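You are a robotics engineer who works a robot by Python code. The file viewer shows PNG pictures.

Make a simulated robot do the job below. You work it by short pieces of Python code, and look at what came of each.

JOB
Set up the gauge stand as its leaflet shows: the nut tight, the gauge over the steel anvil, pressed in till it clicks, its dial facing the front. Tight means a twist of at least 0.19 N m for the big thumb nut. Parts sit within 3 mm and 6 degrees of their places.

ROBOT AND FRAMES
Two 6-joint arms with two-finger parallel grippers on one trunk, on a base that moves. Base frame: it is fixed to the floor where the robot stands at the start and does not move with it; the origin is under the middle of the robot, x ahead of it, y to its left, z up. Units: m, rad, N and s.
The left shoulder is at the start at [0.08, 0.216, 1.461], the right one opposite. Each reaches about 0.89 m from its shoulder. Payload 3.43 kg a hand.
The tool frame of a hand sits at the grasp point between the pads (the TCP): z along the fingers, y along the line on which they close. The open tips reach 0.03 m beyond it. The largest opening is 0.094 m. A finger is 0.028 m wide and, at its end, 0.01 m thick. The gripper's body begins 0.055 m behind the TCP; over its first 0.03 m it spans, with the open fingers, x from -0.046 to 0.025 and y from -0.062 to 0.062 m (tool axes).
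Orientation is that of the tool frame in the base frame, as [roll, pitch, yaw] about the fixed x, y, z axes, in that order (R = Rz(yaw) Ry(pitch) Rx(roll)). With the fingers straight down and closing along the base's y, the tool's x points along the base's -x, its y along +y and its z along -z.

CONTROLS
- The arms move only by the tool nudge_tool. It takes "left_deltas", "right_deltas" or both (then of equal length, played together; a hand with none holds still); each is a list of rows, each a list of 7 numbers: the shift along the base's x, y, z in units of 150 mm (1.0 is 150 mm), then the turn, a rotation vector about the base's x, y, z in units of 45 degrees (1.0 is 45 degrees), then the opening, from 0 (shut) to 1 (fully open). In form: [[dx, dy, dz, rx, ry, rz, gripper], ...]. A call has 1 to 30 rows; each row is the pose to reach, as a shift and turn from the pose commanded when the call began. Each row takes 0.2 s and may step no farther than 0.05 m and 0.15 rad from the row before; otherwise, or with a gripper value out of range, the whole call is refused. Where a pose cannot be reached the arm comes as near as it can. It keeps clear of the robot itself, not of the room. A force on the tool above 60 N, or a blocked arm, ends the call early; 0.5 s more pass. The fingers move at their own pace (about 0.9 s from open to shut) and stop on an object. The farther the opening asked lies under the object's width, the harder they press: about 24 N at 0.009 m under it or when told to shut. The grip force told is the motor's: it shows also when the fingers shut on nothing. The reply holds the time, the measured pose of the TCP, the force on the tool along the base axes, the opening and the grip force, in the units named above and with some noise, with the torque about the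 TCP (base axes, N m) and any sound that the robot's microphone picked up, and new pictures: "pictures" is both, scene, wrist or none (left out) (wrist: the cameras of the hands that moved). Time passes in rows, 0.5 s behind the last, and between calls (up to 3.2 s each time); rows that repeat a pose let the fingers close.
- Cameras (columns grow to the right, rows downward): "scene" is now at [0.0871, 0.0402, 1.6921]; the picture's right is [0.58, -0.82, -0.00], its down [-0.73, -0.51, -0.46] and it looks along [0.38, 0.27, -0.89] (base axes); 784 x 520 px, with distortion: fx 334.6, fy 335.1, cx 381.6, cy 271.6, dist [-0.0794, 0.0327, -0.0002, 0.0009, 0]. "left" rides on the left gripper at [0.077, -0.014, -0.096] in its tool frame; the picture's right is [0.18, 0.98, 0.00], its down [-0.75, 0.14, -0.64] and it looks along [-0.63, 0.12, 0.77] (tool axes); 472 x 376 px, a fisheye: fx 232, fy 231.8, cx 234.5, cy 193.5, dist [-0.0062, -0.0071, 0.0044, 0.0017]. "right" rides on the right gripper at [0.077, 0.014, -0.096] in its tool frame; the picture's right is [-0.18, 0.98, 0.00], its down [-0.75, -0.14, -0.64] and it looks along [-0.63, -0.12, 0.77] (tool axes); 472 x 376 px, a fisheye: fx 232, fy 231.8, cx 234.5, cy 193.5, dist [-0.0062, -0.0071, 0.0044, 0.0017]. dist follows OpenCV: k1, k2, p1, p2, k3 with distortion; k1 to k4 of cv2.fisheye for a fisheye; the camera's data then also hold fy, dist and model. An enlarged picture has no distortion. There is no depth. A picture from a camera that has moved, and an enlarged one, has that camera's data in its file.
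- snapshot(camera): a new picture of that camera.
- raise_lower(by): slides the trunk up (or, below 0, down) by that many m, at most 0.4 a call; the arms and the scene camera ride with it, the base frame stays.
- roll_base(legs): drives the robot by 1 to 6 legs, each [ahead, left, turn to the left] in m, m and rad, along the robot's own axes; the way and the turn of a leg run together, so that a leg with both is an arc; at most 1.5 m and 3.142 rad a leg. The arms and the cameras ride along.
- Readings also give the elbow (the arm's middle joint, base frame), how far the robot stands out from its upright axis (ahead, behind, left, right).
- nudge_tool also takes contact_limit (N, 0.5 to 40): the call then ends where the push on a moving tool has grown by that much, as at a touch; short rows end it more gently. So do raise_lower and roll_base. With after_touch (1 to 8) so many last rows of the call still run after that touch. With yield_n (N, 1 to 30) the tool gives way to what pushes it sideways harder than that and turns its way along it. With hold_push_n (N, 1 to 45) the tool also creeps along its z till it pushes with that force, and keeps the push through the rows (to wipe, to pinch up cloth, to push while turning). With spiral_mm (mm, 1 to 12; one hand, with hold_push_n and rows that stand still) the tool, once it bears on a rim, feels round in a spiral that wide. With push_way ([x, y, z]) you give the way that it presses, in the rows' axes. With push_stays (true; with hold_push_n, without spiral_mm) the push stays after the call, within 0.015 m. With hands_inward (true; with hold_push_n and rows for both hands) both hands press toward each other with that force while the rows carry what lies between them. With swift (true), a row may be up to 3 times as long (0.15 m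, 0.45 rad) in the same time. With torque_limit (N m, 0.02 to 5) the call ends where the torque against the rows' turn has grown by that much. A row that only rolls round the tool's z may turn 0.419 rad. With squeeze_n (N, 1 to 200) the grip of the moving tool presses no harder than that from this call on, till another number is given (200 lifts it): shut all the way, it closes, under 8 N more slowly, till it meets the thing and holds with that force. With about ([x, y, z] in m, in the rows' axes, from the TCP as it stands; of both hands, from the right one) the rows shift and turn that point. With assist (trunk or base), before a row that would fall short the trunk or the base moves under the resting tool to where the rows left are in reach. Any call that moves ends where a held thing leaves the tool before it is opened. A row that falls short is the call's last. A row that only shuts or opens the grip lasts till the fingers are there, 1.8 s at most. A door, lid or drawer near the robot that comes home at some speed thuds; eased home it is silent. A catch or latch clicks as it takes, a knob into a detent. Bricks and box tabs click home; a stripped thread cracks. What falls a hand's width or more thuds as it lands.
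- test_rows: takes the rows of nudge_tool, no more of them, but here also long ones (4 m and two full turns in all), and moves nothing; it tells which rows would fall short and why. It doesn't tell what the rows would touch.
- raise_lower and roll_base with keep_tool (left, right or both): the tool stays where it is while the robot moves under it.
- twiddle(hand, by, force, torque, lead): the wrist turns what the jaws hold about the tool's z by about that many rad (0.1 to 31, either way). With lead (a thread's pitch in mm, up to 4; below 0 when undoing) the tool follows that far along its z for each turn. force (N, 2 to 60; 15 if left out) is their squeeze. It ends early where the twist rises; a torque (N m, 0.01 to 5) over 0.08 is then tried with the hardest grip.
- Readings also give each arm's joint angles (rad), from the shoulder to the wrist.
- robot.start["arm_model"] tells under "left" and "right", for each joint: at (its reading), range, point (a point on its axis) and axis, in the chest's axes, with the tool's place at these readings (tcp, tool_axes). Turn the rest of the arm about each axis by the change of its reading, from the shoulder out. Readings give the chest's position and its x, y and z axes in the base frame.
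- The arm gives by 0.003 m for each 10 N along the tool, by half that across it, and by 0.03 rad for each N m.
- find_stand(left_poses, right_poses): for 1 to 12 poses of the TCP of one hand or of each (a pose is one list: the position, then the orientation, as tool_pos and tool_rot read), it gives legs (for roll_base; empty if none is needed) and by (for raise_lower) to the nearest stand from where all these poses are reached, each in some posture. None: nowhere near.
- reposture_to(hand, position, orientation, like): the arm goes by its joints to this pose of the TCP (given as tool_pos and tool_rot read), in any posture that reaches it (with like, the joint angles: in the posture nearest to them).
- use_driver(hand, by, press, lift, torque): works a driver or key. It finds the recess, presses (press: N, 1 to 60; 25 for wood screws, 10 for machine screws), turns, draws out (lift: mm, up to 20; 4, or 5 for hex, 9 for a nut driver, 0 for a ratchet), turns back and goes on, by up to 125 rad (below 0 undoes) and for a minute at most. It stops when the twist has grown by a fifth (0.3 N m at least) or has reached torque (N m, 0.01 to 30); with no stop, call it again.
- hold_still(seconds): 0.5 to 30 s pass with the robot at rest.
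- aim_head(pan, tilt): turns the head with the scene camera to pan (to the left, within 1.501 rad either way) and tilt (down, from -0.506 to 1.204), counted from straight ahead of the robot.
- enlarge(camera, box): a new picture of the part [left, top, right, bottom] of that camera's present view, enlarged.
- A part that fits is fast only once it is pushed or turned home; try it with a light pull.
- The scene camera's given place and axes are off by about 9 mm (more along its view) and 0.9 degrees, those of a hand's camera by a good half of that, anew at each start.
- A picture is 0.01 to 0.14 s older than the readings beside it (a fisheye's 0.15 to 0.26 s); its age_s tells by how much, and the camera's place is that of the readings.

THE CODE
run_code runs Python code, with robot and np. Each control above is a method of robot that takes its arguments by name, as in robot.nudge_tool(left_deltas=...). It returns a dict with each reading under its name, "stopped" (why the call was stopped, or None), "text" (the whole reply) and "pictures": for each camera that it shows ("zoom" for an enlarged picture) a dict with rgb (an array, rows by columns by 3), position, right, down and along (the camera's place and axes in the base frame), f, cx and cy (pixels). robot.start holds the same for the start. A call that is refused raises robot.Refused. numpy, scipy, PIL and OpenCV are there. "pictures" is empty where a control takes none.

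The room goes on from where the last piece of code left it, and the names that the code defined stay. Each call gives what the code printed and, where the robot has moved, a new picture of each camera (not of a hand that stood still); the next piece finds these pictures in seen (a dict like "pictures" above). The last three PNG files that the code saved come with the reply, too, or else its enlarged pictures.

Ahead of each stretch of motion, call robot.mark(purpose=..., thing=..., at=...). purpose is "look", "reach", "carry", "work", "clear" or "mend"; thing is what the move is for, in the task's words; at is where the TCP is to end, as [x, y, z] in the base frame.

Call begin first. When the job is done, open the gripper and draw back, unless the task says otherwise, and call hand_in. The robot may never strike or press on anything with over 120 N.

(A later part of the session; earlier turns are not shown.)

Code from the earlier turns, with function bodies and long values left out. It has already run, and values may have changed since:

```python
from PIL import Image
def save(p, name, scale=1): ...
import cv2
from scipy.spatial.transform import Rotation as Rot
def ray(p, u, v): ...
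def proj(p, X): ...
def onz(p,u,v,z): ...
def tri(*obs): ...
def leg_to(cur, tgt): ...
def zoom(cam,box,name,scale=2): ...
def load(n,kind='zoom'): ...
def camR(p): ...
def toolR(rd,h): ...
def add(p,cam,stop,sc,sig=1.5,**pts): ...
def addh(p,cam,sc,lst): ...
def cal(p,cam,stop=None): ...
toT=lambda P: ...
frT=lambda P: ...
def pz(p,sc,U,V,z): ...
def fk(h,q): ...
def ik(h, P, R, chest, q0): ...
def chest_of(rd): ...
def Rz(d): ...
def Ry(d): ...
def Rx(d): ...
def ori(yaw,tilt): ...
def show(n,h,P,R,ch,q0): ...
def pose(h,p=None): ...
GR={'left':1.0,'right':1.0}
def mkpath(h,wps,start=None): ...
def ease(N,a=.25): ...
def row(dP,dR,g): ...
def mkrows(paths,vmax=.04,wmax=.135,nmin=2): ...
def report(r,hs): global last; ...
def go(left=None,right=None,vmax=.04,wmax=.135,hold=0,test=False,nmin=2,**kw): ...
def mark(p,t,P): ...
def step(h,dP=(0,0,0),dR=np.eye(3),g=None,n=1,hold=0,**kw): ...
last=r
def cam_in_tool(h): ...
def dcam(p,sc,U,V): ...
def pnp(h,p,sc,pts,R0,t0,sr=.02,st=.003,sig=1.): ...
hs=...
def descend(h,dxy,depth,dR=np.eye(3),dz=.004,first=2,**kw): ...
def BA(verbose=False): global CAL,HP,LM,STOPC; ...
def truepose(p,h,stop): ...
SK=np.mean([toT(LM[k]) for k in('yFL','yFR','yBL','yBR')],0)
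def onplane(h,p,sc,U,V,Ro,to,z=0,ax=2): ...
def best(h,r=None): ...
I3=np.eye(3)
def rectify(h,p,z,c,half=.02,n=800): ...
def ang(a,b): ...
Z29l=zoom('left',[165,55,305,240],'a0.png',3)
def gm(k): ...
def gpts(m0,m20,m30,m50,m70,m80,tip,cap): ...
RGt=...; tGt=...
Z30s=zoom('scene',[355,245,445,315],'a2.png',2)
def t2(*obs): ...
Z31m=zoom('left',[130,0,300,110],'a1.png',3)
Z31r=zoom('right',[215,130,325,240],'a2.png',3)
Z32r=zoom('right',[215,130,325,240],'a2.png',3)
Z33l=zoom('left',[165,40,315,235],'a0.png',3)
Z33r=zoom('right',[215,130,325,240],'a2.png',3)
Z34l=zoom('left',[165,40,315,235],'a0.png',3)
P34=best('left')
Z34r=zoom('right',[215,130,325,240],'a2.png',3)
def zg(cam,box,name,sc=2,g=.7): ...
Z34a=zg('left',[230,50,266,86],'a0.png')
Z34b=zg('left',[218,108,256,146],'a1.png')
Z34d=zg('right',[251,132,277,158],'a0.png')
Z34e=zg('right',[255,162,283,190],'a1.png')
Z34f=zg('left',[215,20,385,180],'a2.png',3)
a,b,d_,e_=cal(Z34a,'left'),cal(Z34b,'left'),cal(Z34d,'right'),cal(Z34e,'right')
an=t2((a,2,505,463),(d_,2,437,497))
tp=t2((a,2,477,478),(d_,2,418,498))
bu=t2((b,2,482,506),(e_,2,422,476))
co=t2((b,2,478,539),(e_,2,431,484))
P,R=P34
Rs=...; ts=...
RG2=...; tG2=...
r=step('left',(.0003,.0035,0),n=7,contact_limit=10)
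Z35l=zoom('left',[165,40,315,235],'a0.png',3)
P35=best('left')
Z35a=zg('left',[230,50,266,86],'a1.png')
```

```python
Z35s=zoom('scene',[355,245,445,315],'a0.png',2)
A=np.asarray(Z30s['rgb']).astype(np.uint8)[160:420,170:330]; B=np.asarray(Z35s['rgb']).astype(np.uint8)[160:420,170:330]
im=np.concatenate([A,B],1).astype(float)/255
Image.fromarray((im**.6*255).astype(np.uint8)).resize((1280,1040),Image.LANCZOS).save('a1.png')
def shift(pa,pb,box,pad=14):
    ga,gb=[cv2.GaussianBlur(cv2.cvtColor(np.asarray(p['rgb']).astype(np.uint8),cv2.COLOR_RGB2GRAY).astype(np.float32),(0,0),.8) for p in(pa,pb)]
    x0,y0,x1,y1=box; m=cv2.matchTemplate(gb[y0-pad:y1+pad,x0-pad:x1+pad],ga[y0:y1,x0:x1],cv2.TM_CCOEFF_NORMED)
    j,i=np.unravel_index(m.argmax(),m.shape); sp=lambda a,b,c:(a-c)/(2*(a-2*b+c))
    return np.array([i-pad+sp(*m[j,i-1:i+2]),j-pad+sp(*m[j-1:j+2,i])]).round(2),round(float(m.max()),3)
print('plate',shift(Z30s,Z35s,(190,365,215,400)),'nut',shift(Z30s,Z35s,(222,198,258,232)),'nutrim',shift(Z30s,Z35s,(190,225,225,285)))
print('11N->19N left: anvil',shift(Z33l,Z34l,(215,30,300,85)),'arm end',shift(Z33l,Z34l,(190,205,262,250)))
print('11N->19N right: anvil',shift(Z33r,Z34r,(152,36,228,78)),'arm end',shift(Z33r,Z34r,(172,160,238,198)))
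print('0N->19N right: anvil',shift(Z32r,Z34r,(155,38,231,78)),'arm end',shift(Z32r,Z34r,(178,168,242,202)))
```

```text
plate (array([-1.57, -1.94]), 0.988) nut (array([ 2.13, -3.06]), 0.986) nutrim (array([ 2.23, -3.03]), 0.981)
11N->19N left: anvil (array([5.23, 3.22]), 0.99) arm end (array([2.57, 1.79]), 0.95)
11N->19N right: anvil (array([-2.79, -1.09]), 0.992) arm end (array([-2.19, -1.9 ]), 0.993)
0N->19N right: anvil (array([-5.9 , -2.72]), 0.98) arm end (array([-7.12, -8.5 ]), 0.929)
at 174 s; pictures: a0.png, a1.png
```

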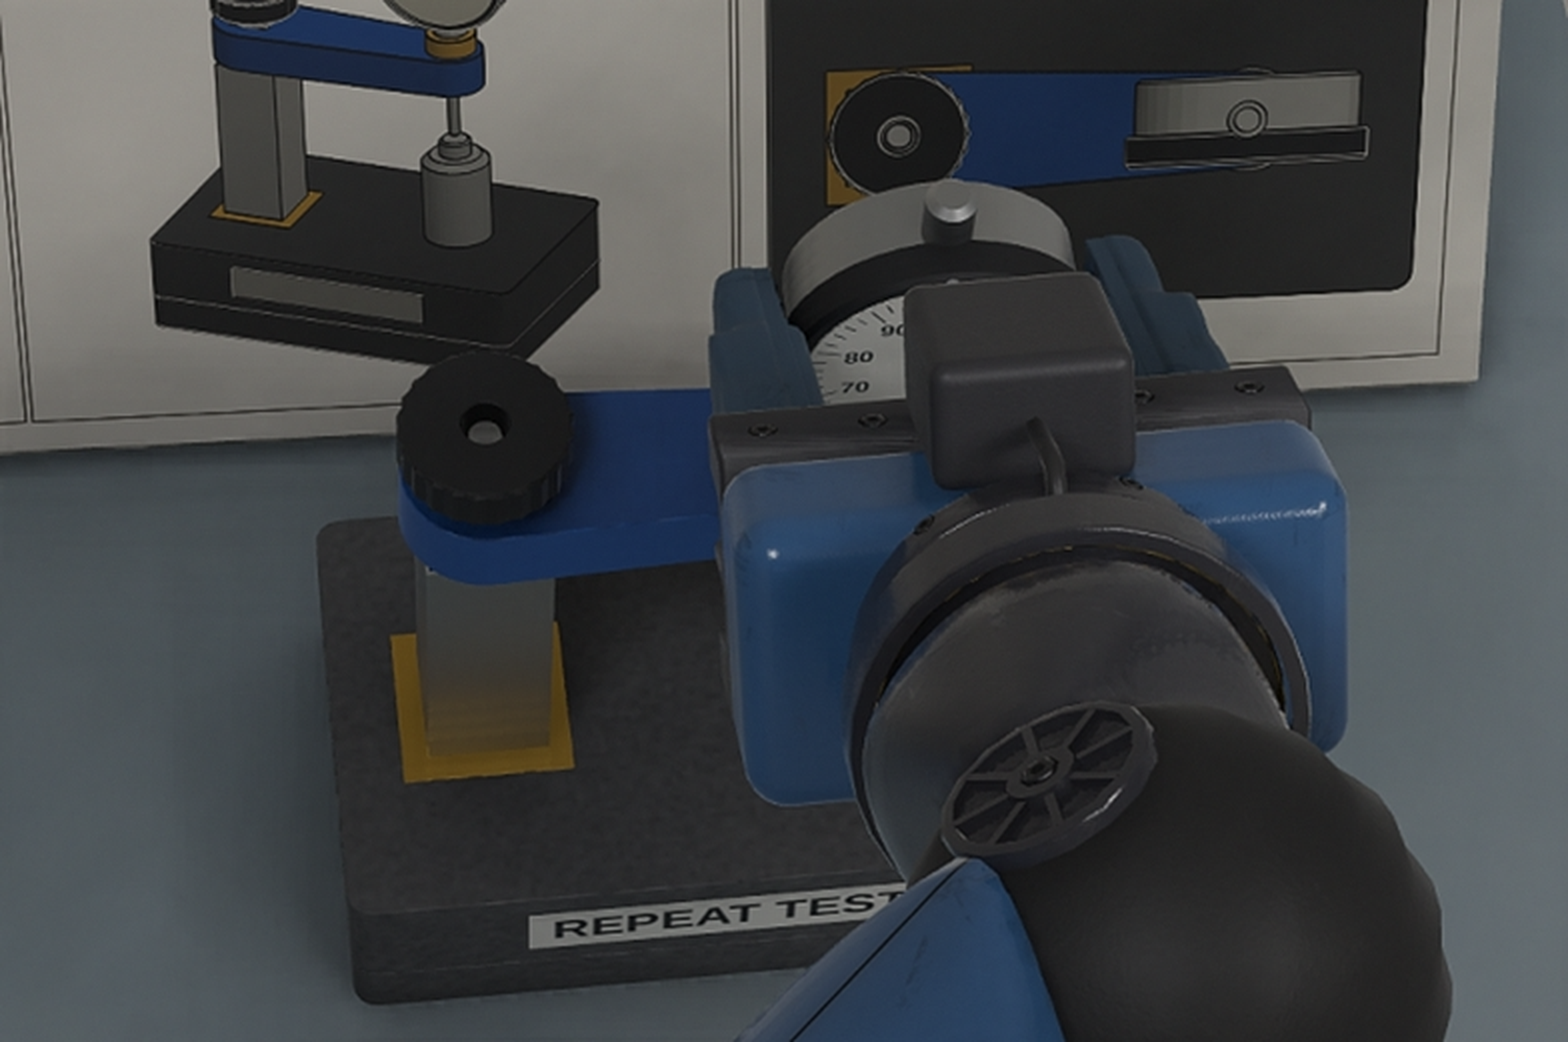

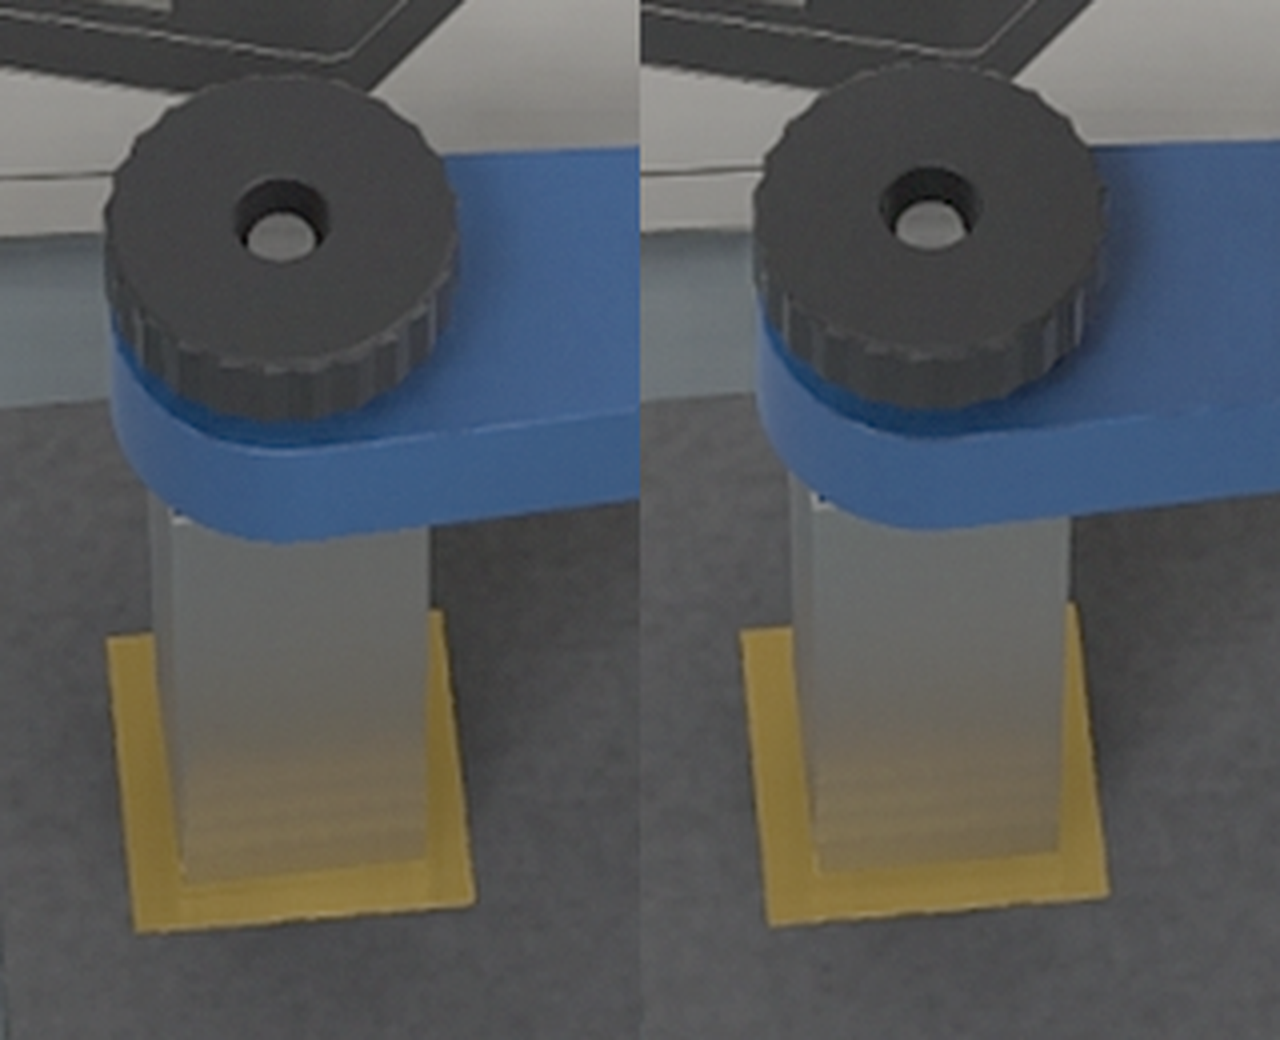

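```python
def gview(p,RG_,tG_,z0,z1,hw=.007,ppm=40000):
    Rc_,pc_=cam_in_tool('left'); ys=np.arange(hw,-hw,-1/ppm); zs=np.arange(z1,z0,-1/ppm); Y,Z=np.meshgrid(ys,zs)
    q=((np.stack([0*Y,Y,Z],-1)@RG_.T+tG_)-pc_)@Rc_
    im=cv2.remap(np.asarray(p['rgb']).astype(np.uint8),(q[...,0]/q[...,2]*p['f']+p['cx']).astype(np.float32),(q[...,1]/q[...,2]*p['f']+p['cy']).astype(np.float32),cv2.INTER_CUBIC).astype(float)
    return ((im/np.percentile(im,99)).clip(0,1)*255).astype(np.uint8)
RG3,tG3=pnp('left',Z35l,3,gpts((600,1301),(406,1104),(430,960),(682,838),(868,1040),(841,1181),(0,0),(0,0))[:6],RG2,tG2,sr=.005,sig=1.5)
RG1,tG1=pnp('left',Z33l,3,gpts((609,1290),(408,1099),(428,954),(676,826),(869,1023),(846,1163),(0,0),(0,0))[:6],RGt,tGt,sr=.005,sig=1.5)
ims=[gview(Z29l,RGt,tGt,-.086,-.070,.005,35000),gview(Z31m,RGt,tGt,-.086,-.070,.005,35000),gview(Z33l,RG1,tG1,-.086,-.070,.005,35000),gview(Z35a,RG3,tG3,-.086,-.070,.005,35000)]
Image.fromarray(np.concatenate(ims,1)).save('a0.png')
def crop(p,c,h=22,s=10): return np.array(Image.fromarray(np.asarray(p['rgb']).astype(np.uint8)[c[1]-h:c[1]+h,c[0]-h:c[0]+h]).resize((2*h*s,2*h*s),Image.BICUBIC))
Image.fromarray(np.concatenate([crop(Z31r,(226,246)),crop(Z33r,(192,88)),crop(Z34r,(190,87))],1)).save('a1.png')
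```

```text
pnp dt mm [-0.38 -0.03 -0.49] drot deg [-0.27 -0.03  0.36] res 0.98
pnp dt mm [-0.31  0.13  0.4 ] drot deg [-0.03 -0.03  0.01] res 0.75
at 174 s; pictures: a0.png, a1.png
```

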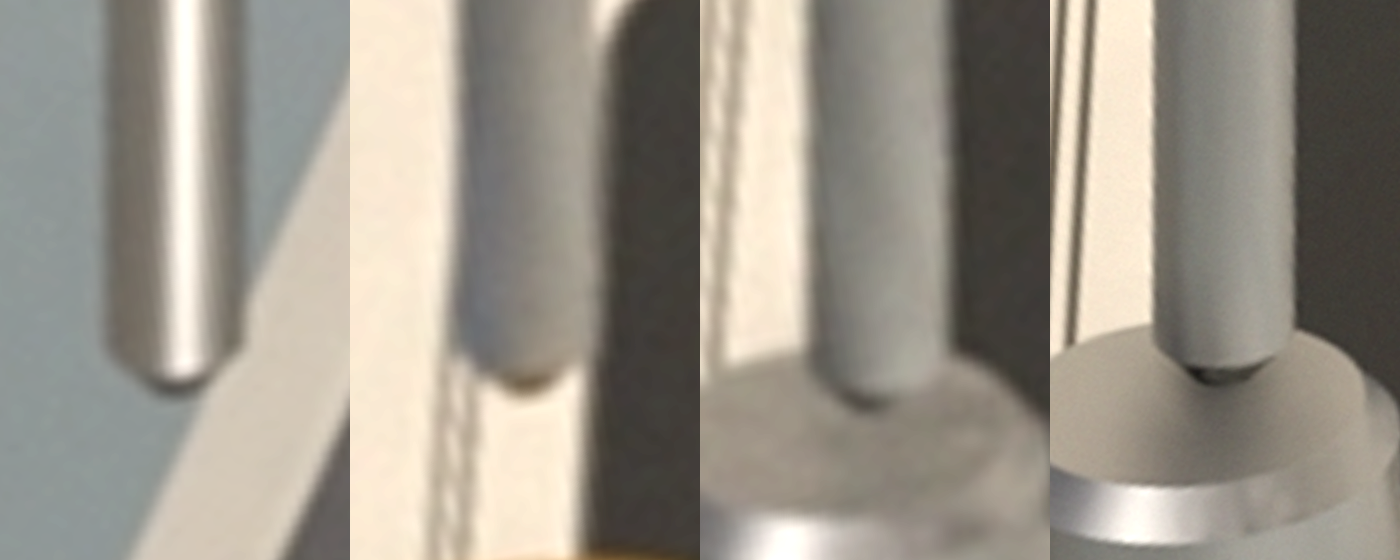

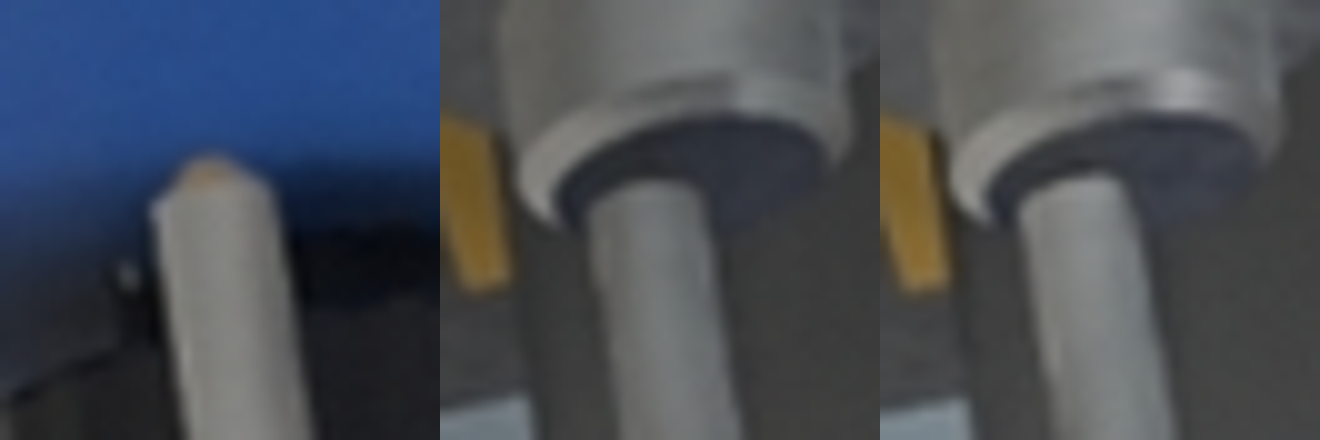

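```python
P,R=pose('left')
mark('reach','gauge',[.545,-.642,1.09])
up=.010
rows=[row((0,-.0015,up/2),I3,0),row((0,-.003,up),I3,0),row((0,-.003,up),I3,.75),row((0,-.003,up),I3,.75)]
for dx,dz,g in [(0,.008,.75),(.001,.025,.75),(.002,.045,.75),(.003,.060,.6),(.004,.068,.3),(.004,.069,0),(.004,.069,0)]: rows.append(row((dx,-.003,up+dz),I3,g))
r=robot.nudge_tool(left_deltas=rows); GR['left']=0; report(r,['left'])
Z36l=zoom('left',[165,0,315,200],'a0.png',3); P36=best('left'); print(P36[0])
Z36r=zoom('right',[215,130,325,240],'a1.png',3)
Z36s=zoom('scene',[355,245,445,315],'a2.png',2)
```

```text
t 177.7 stopped: None | chest z 1.5058
left P [ 0.547  -0.6413  1.0923] read [ 0.5458 -0.6394  1.092 ] F [-0.1  0.2  0.6] T [0.   0.03 0.01] open 0.0002 grip 17.9 q [-0.822, 0.321, 0.0, 1.477, -0.719, -1.136, 0.902]
  > left joints allow a turn about the tool's z of: [3.84, -2.094]
[ 0.5457 -0.6402  1.0922]
at 178 s; pictures: scene, left, a0.png, a1.png, a2.png
```

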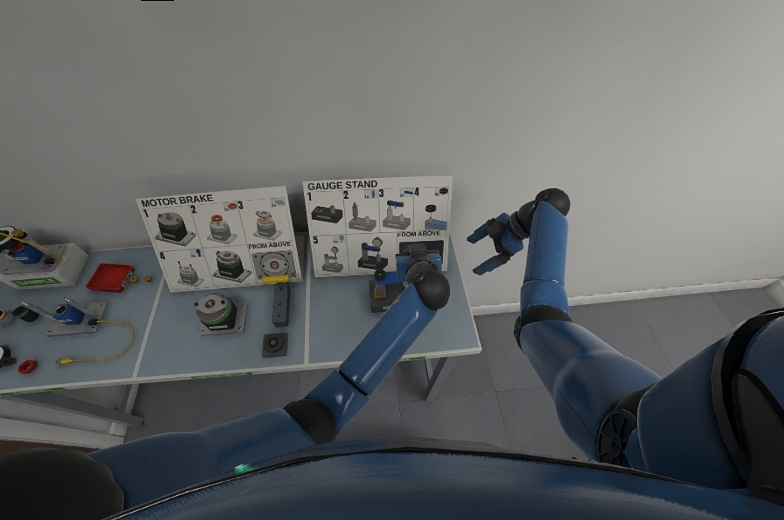

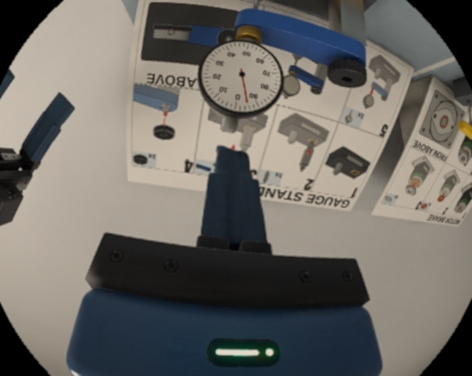

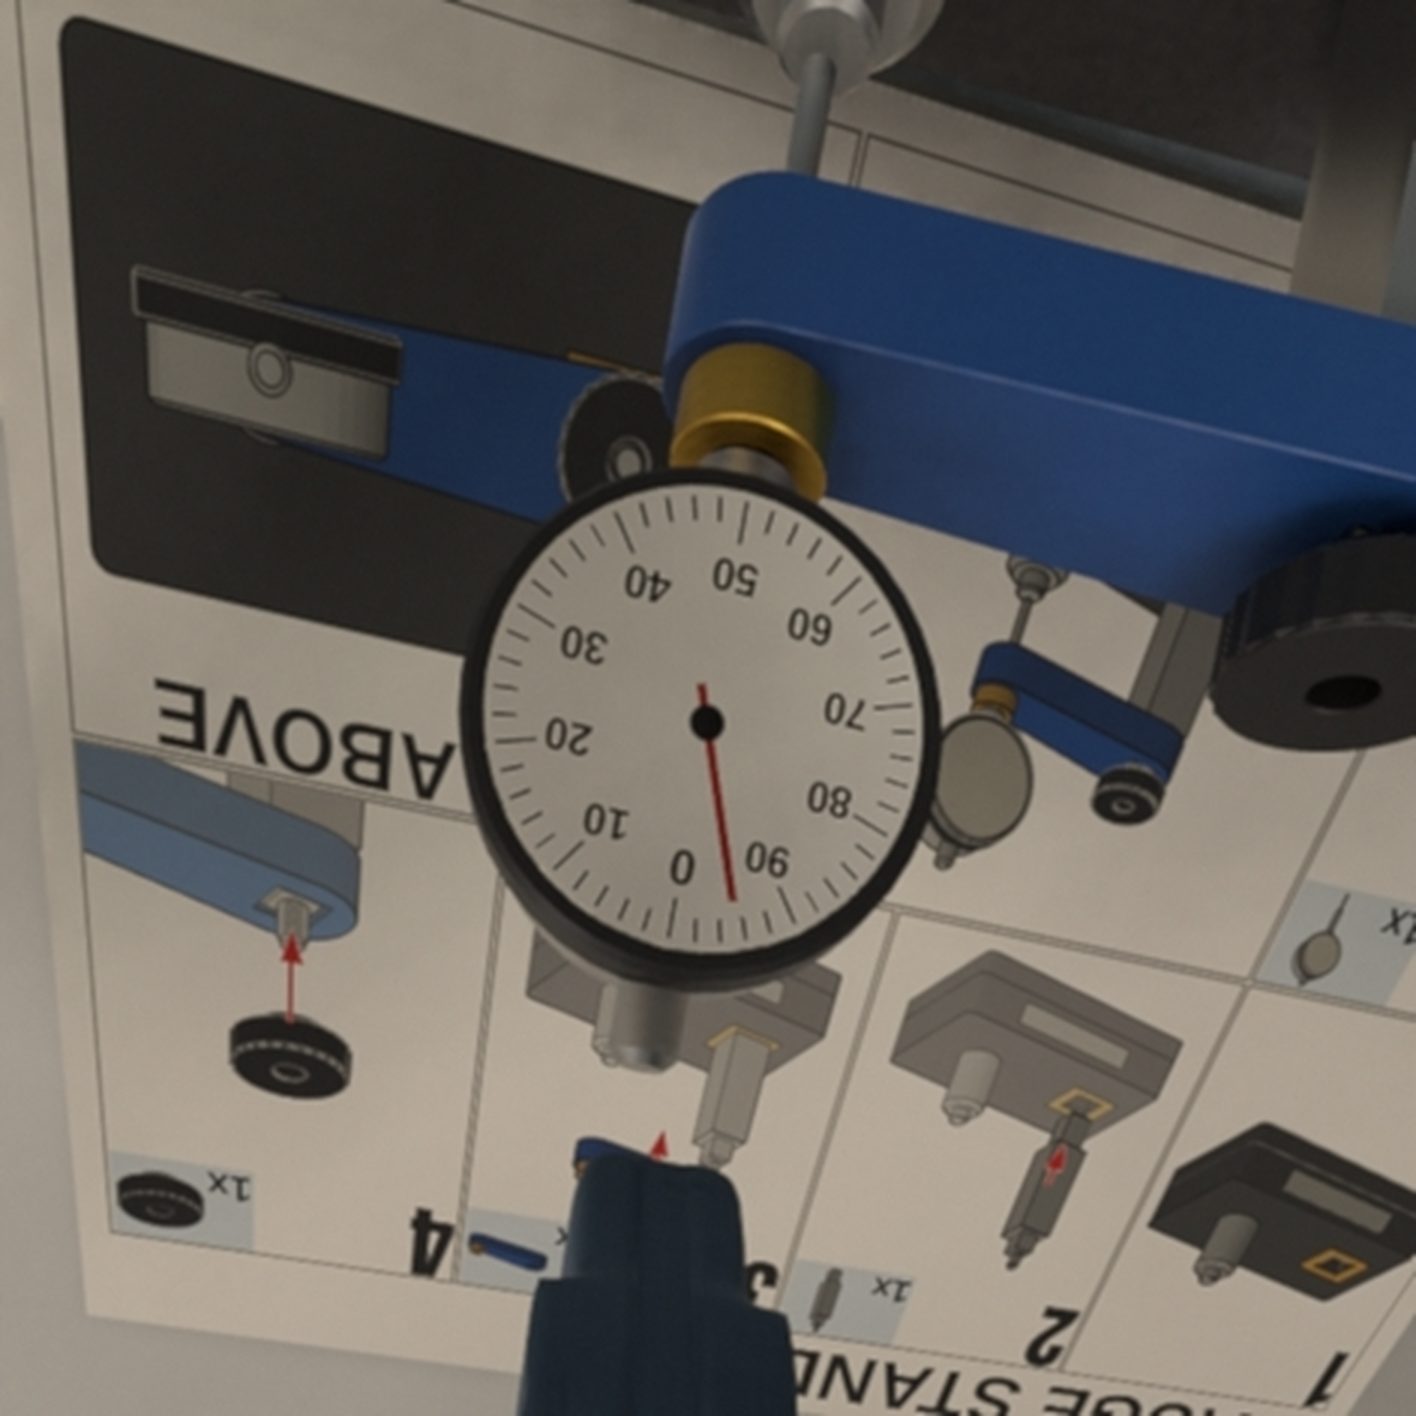

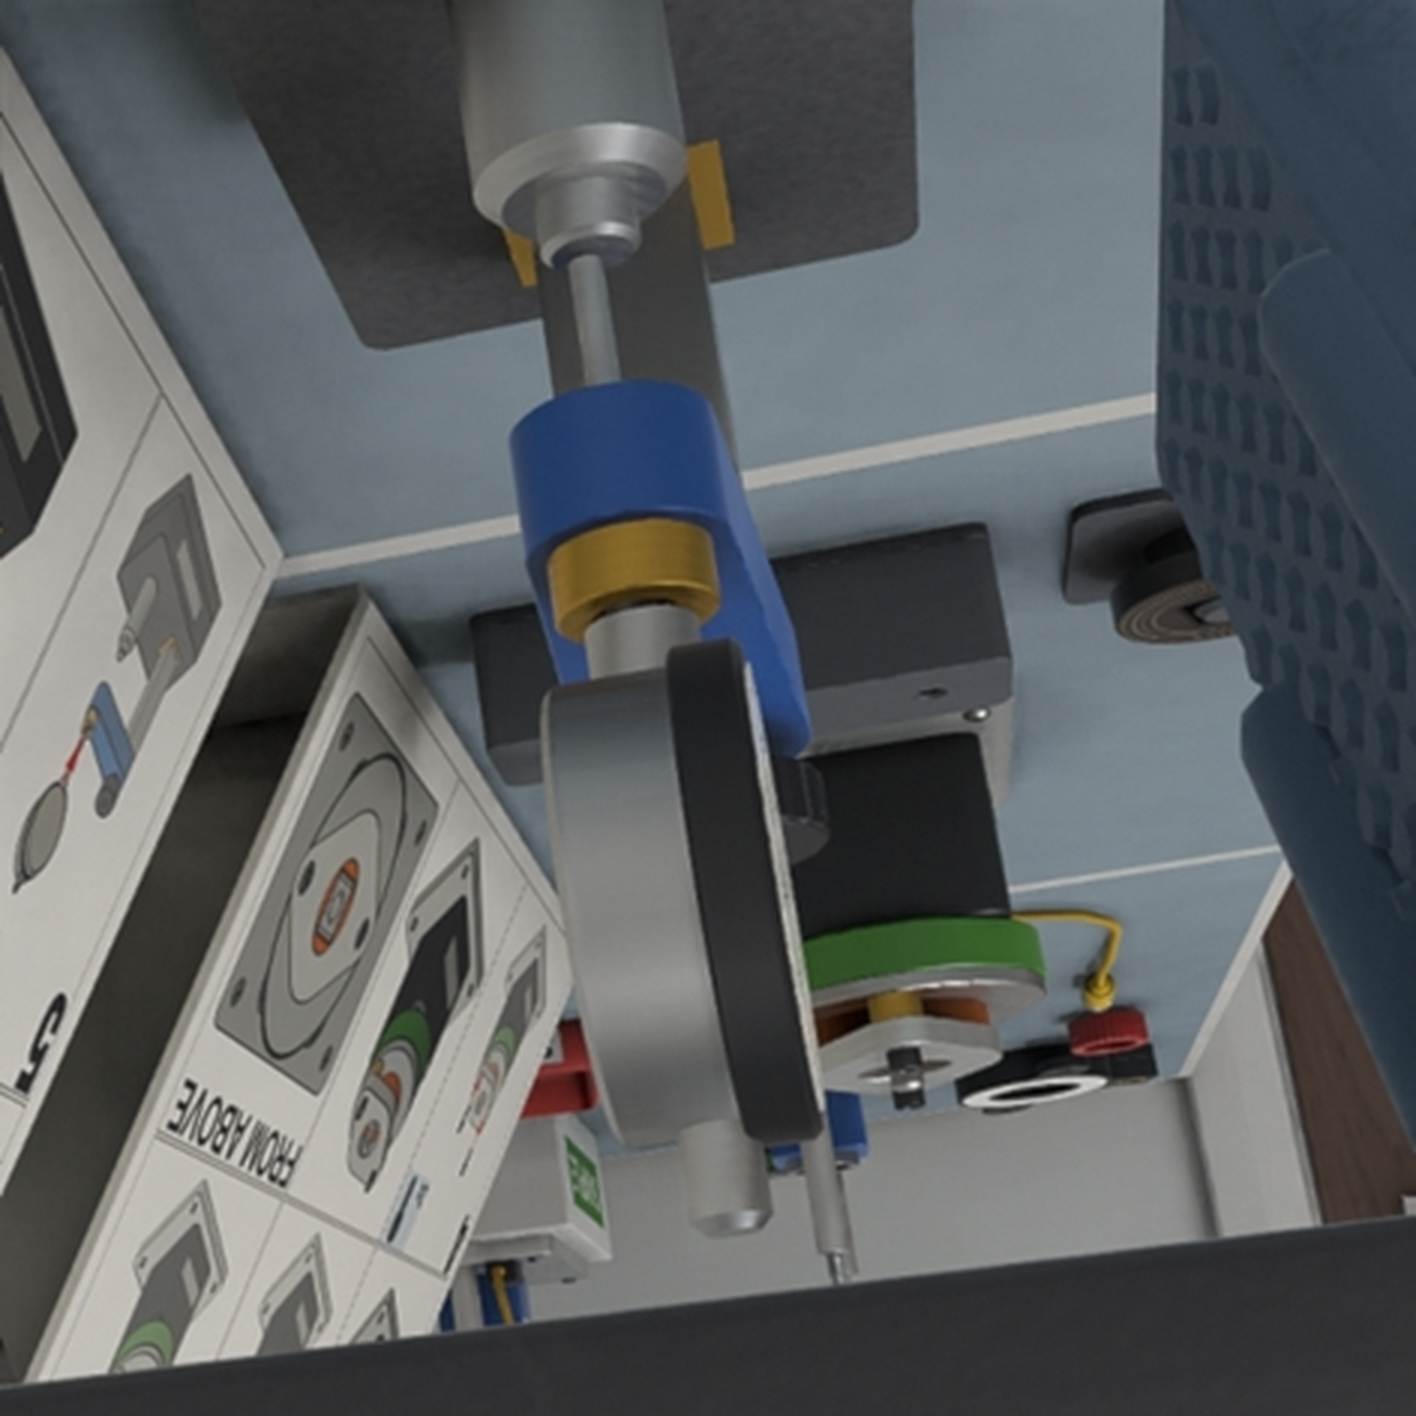

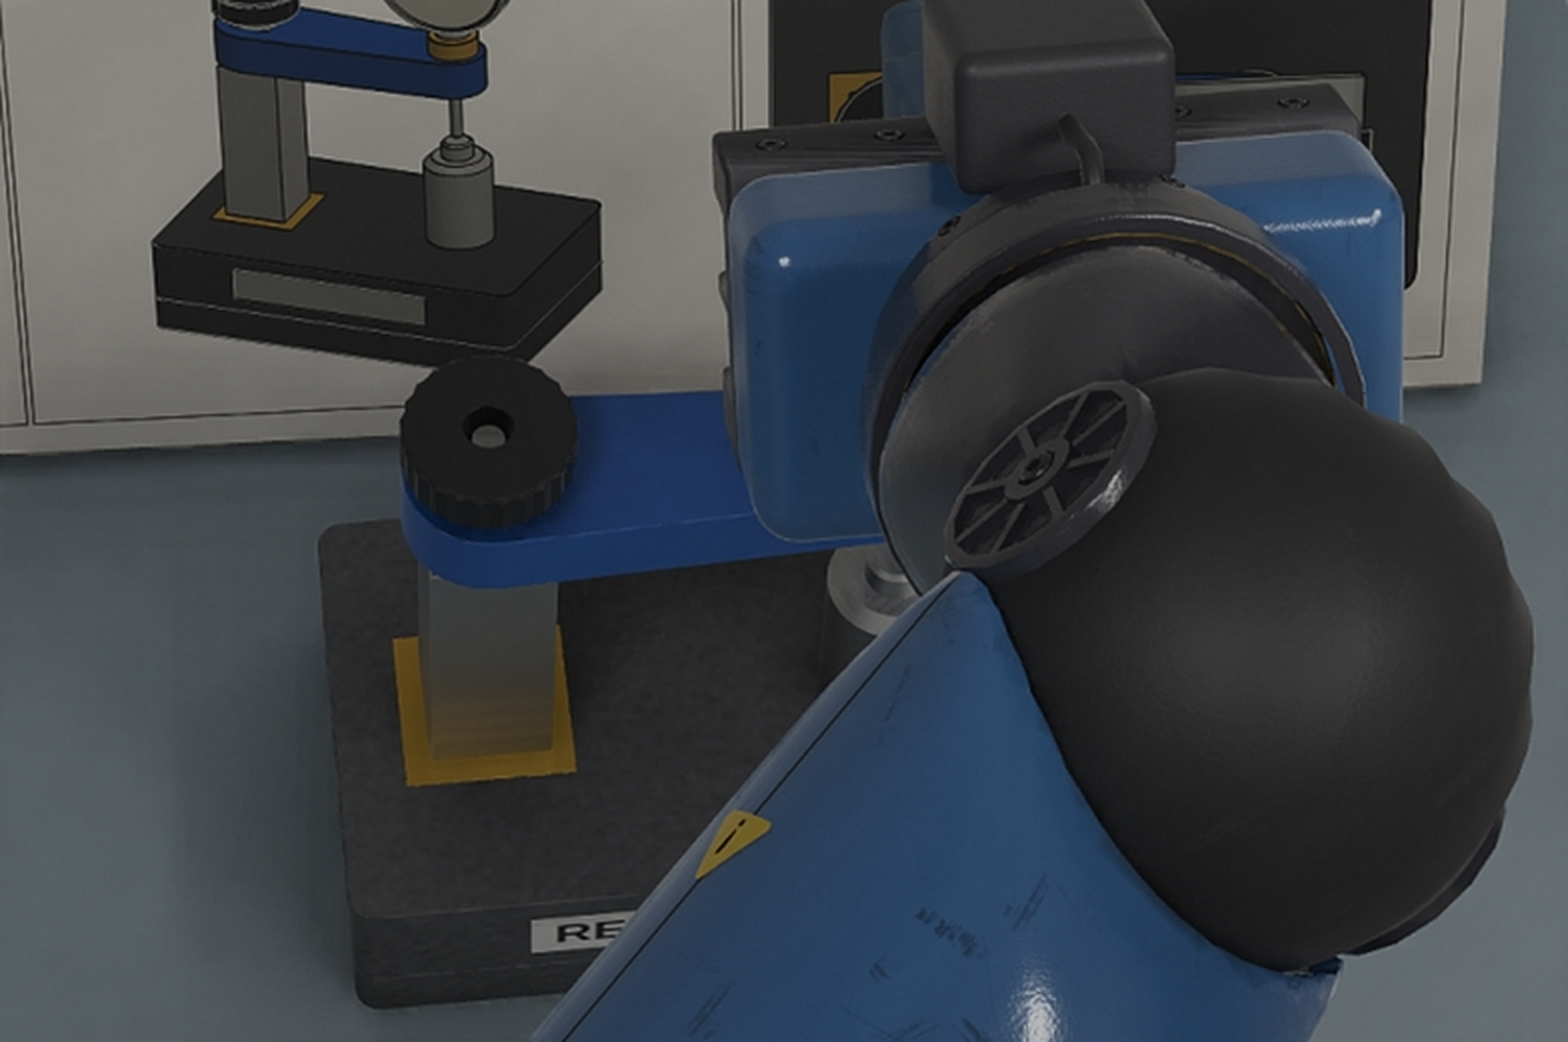

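```python
print('plate',shift(Z30s,Z36s,(190,365,215,400)),'nut',shift(Z30s,Z36s,(222,198,258,232)))
for n,Z in (('11N',Z33r),('19N',Z34r),('free',Z36r)):
    print(n,'anvil',shift(Z32r,Z,(155,38,231,78)),'arm end',shift(Z32r,Z,(178,168,242,195)),'cap vs free',shift(Z36r,Z,(222,370,262,402)),'body vs free',shift(Z36r,Z,(176,218,212,245)))
Z36e=zg('right',[255,162,283,190],'a1.png'); Z36d=zg('right',[251,132,277,158],'a0.png'); Z36a=zg('left',[235,0,275,50],'a2.png')
```

```text
plate (array([-0.39,  0.01]), 0.991) nut (array([ 3.82, -1.11]), 0.989)
11N anvil (array([-3.1 , -1.59]), 0.971) arm end (array([-4.95, -6.02]), 0.985) cap vs free (array([-1.7 ,  0.46]), 0.909) body vs free (array([-2.47,  0.84]), 0.955)
19N anvil (array([-5.9 , -2.72]), 0.98) arm end (array([-7.11, -7.93]), 0.983) cap vs free (array([-1.81, -1.52]), 0.907) body vs free (array([-4.33, -1.49]), 0.951)
free anvil (array([-0.67, -0.5 ]), 0.983) arm end (array([-1.44, -6.05]), 0.982) cap vs free (array([ 0.01, -0.01]), 1.0) body vs free (array([ 0.  , -0.03]), 1.0)
at 178 s; pictures: a1.png, a0.png, a2.png
```

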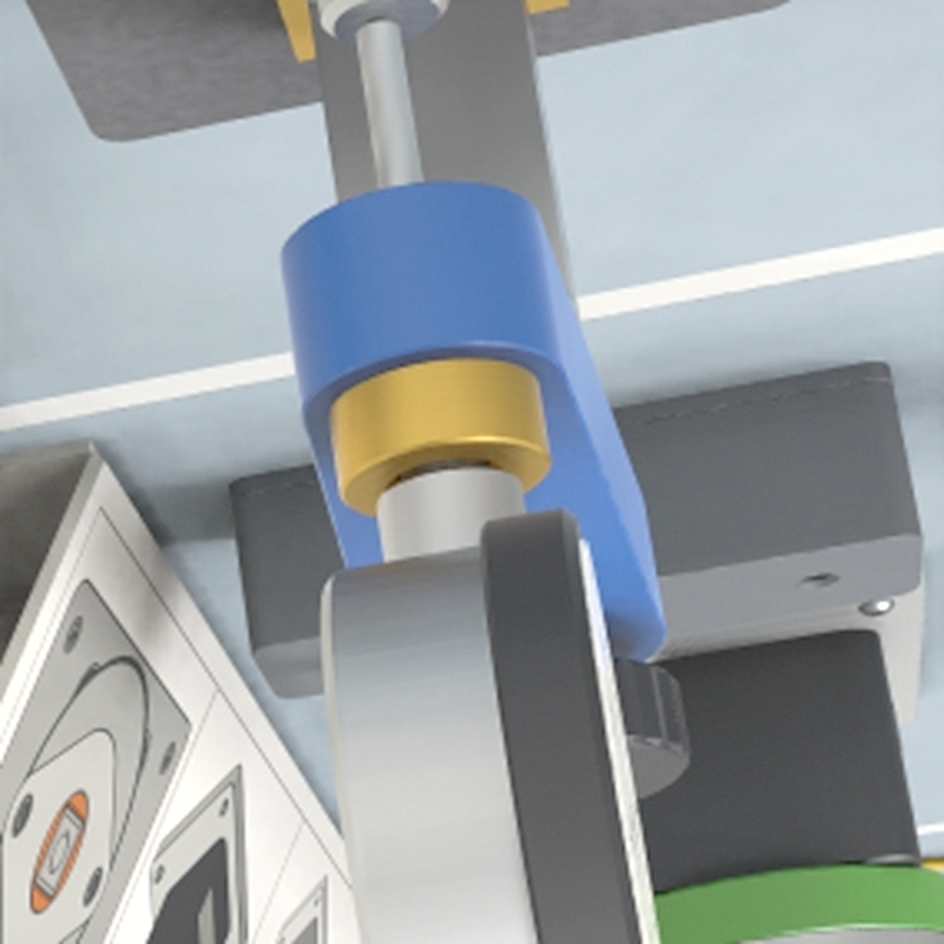

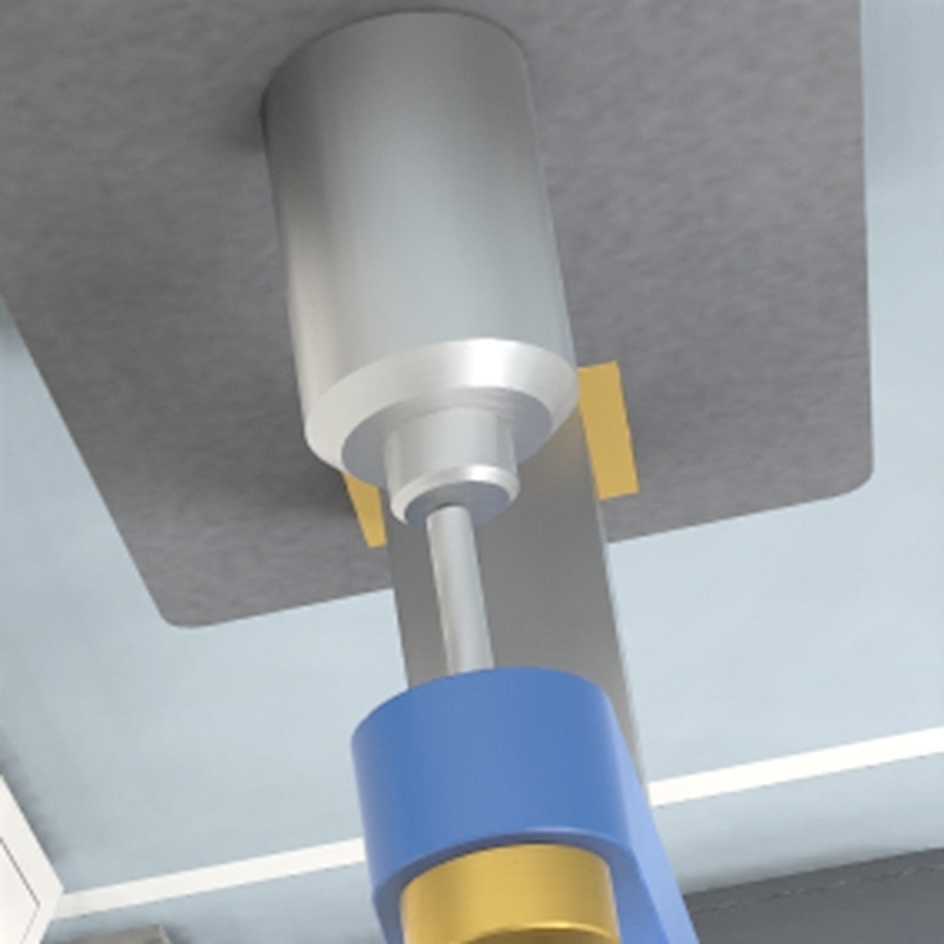

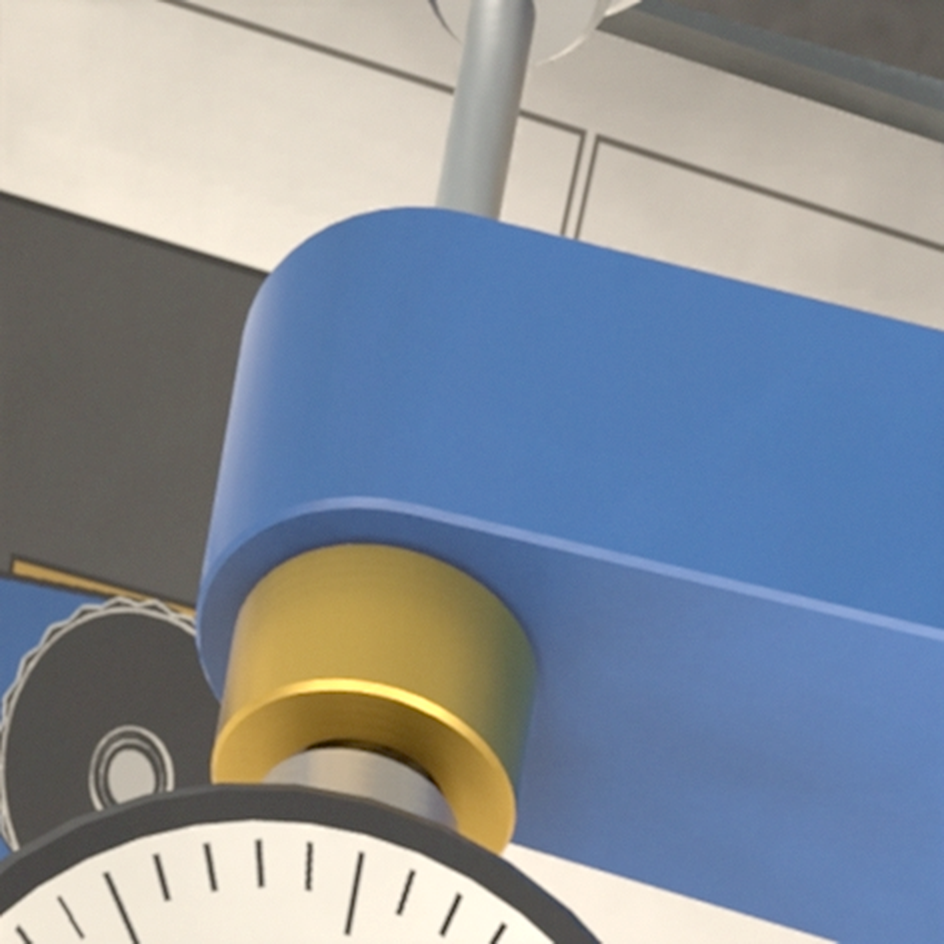

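```python
from PIL import Image
r=robot.snapshot(camera='scene'); Image.fromarray(r['pictures']['scene']['rgb']).resize((1568,1040)).save('S40.png')
r=robot.snapshot(camera='left'); Image.fromarray(r['pictures']['left']['rgb']).resize((944,752)).save('L40.png')
r=robot.snapshot(camera='right'); Image.fromarray(r['pictures']['right']['rgb']).resize((944,752)).save('R40.png')
print(r['text'])
```

```text
taken
at 178 s; pictures: S40.png, L40.png, R40.png
```

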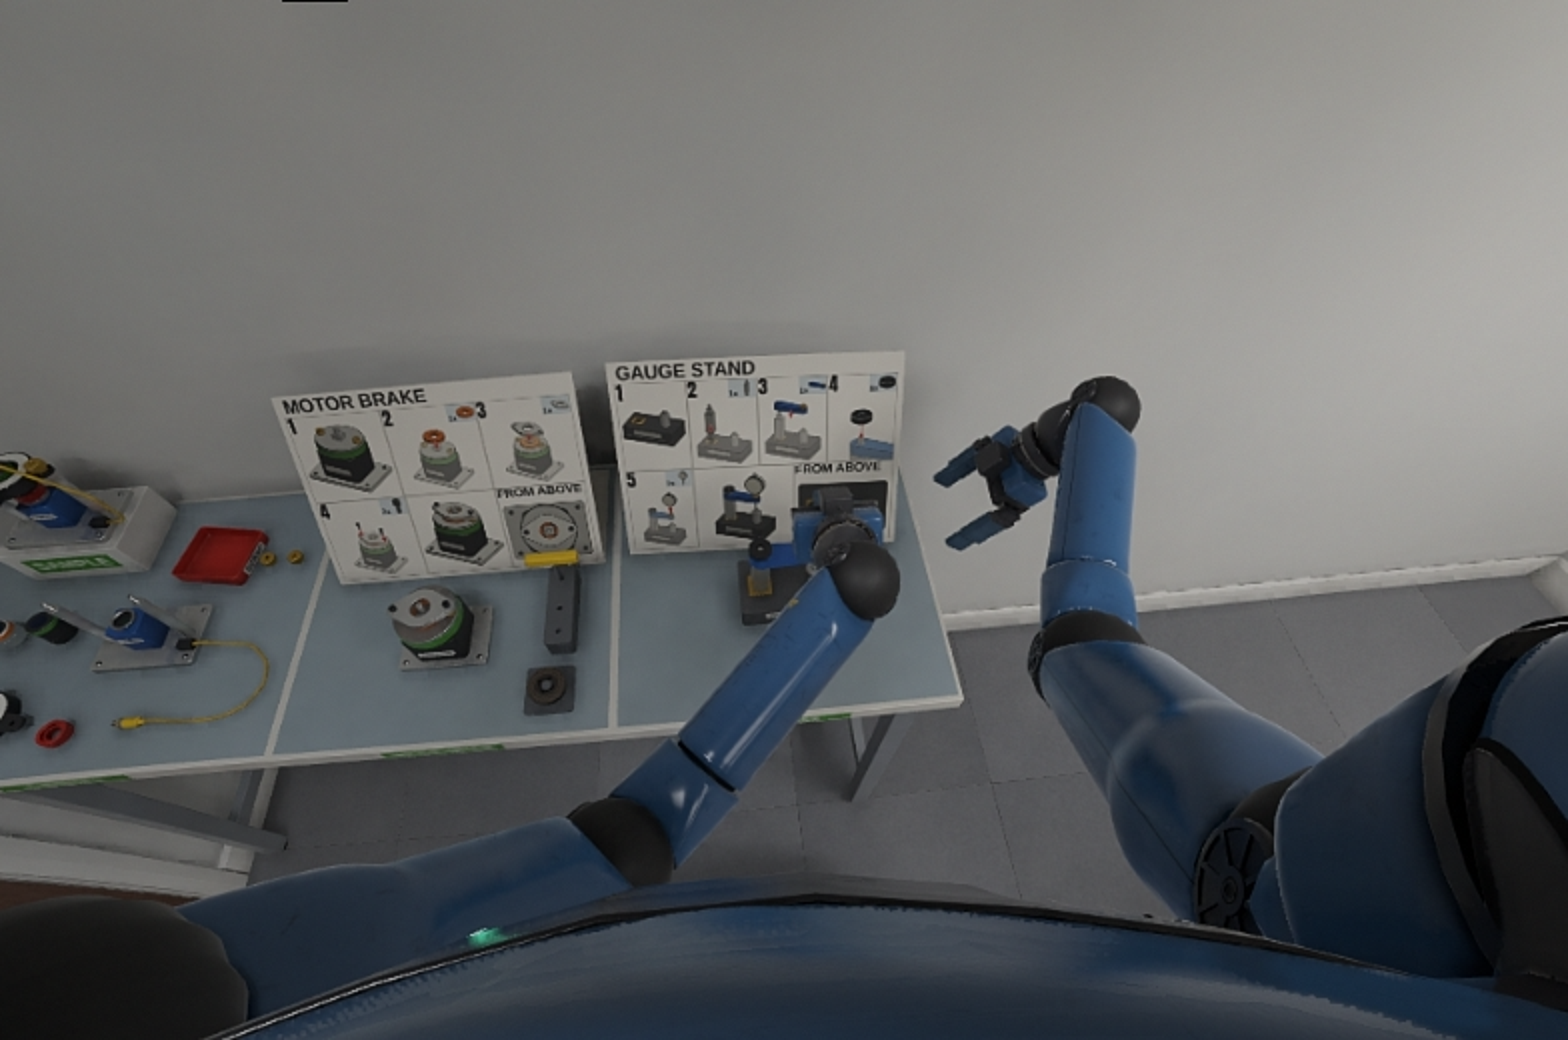

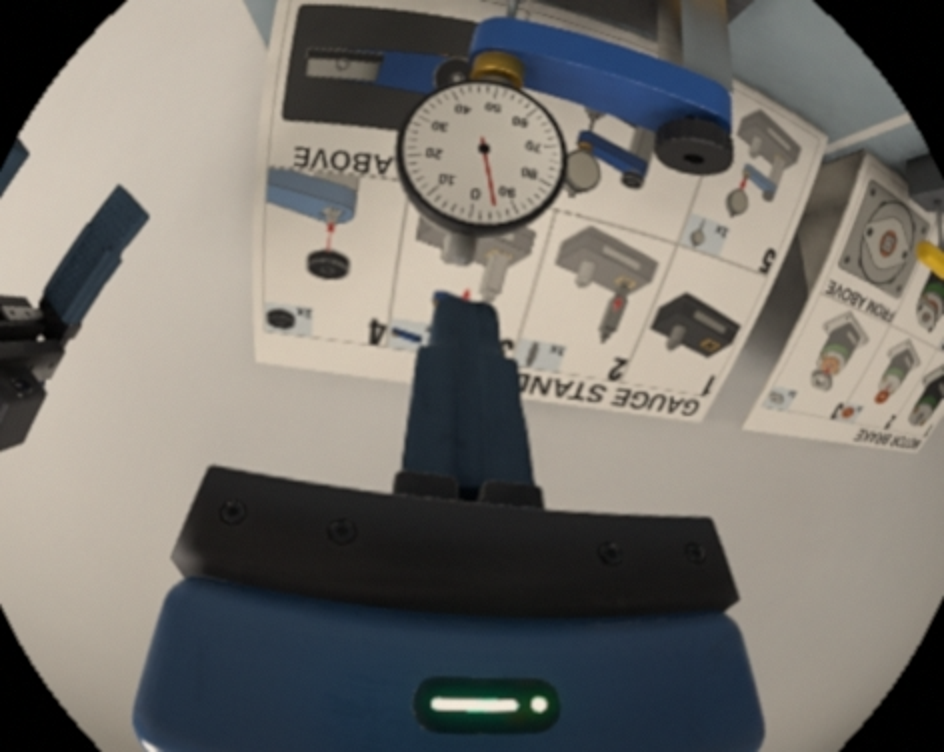

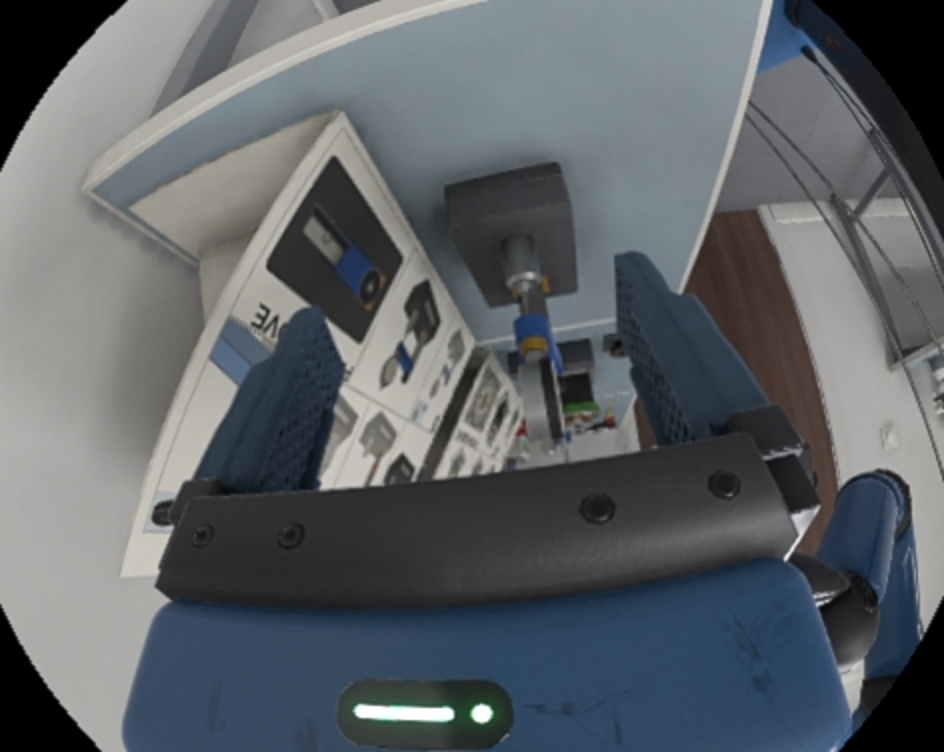

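```python
def zr(cam,box,name,sc=2,g=.7,rot=True):
    z=zoom(cam,box,name,sc); im=np.asarray(z['rgb']).astype(float)/255; im=(im/np.percentile(im,99.5)).clip(0,1)**g
    I=Image.fromarray((im*255).astype(np.uint8)).resize((int(im.shape[1]*sc),int(im.shape[0]*sc)),Image.LANCZOS)
    if rot: I=I.rotate(180)
    I.save(name); return z
Z40r=zr('right',[215,110,325,240],'Z40r.png')
Z40l=zr('left',[190,0,380,160],'Z40l.png')
Z40s=zr('scene',[305,225,405,285],'Z40s.png',rot=False)
```

```text
at 178 s; pictures: Z40r.png, Z40l.png, Z40s.png
```

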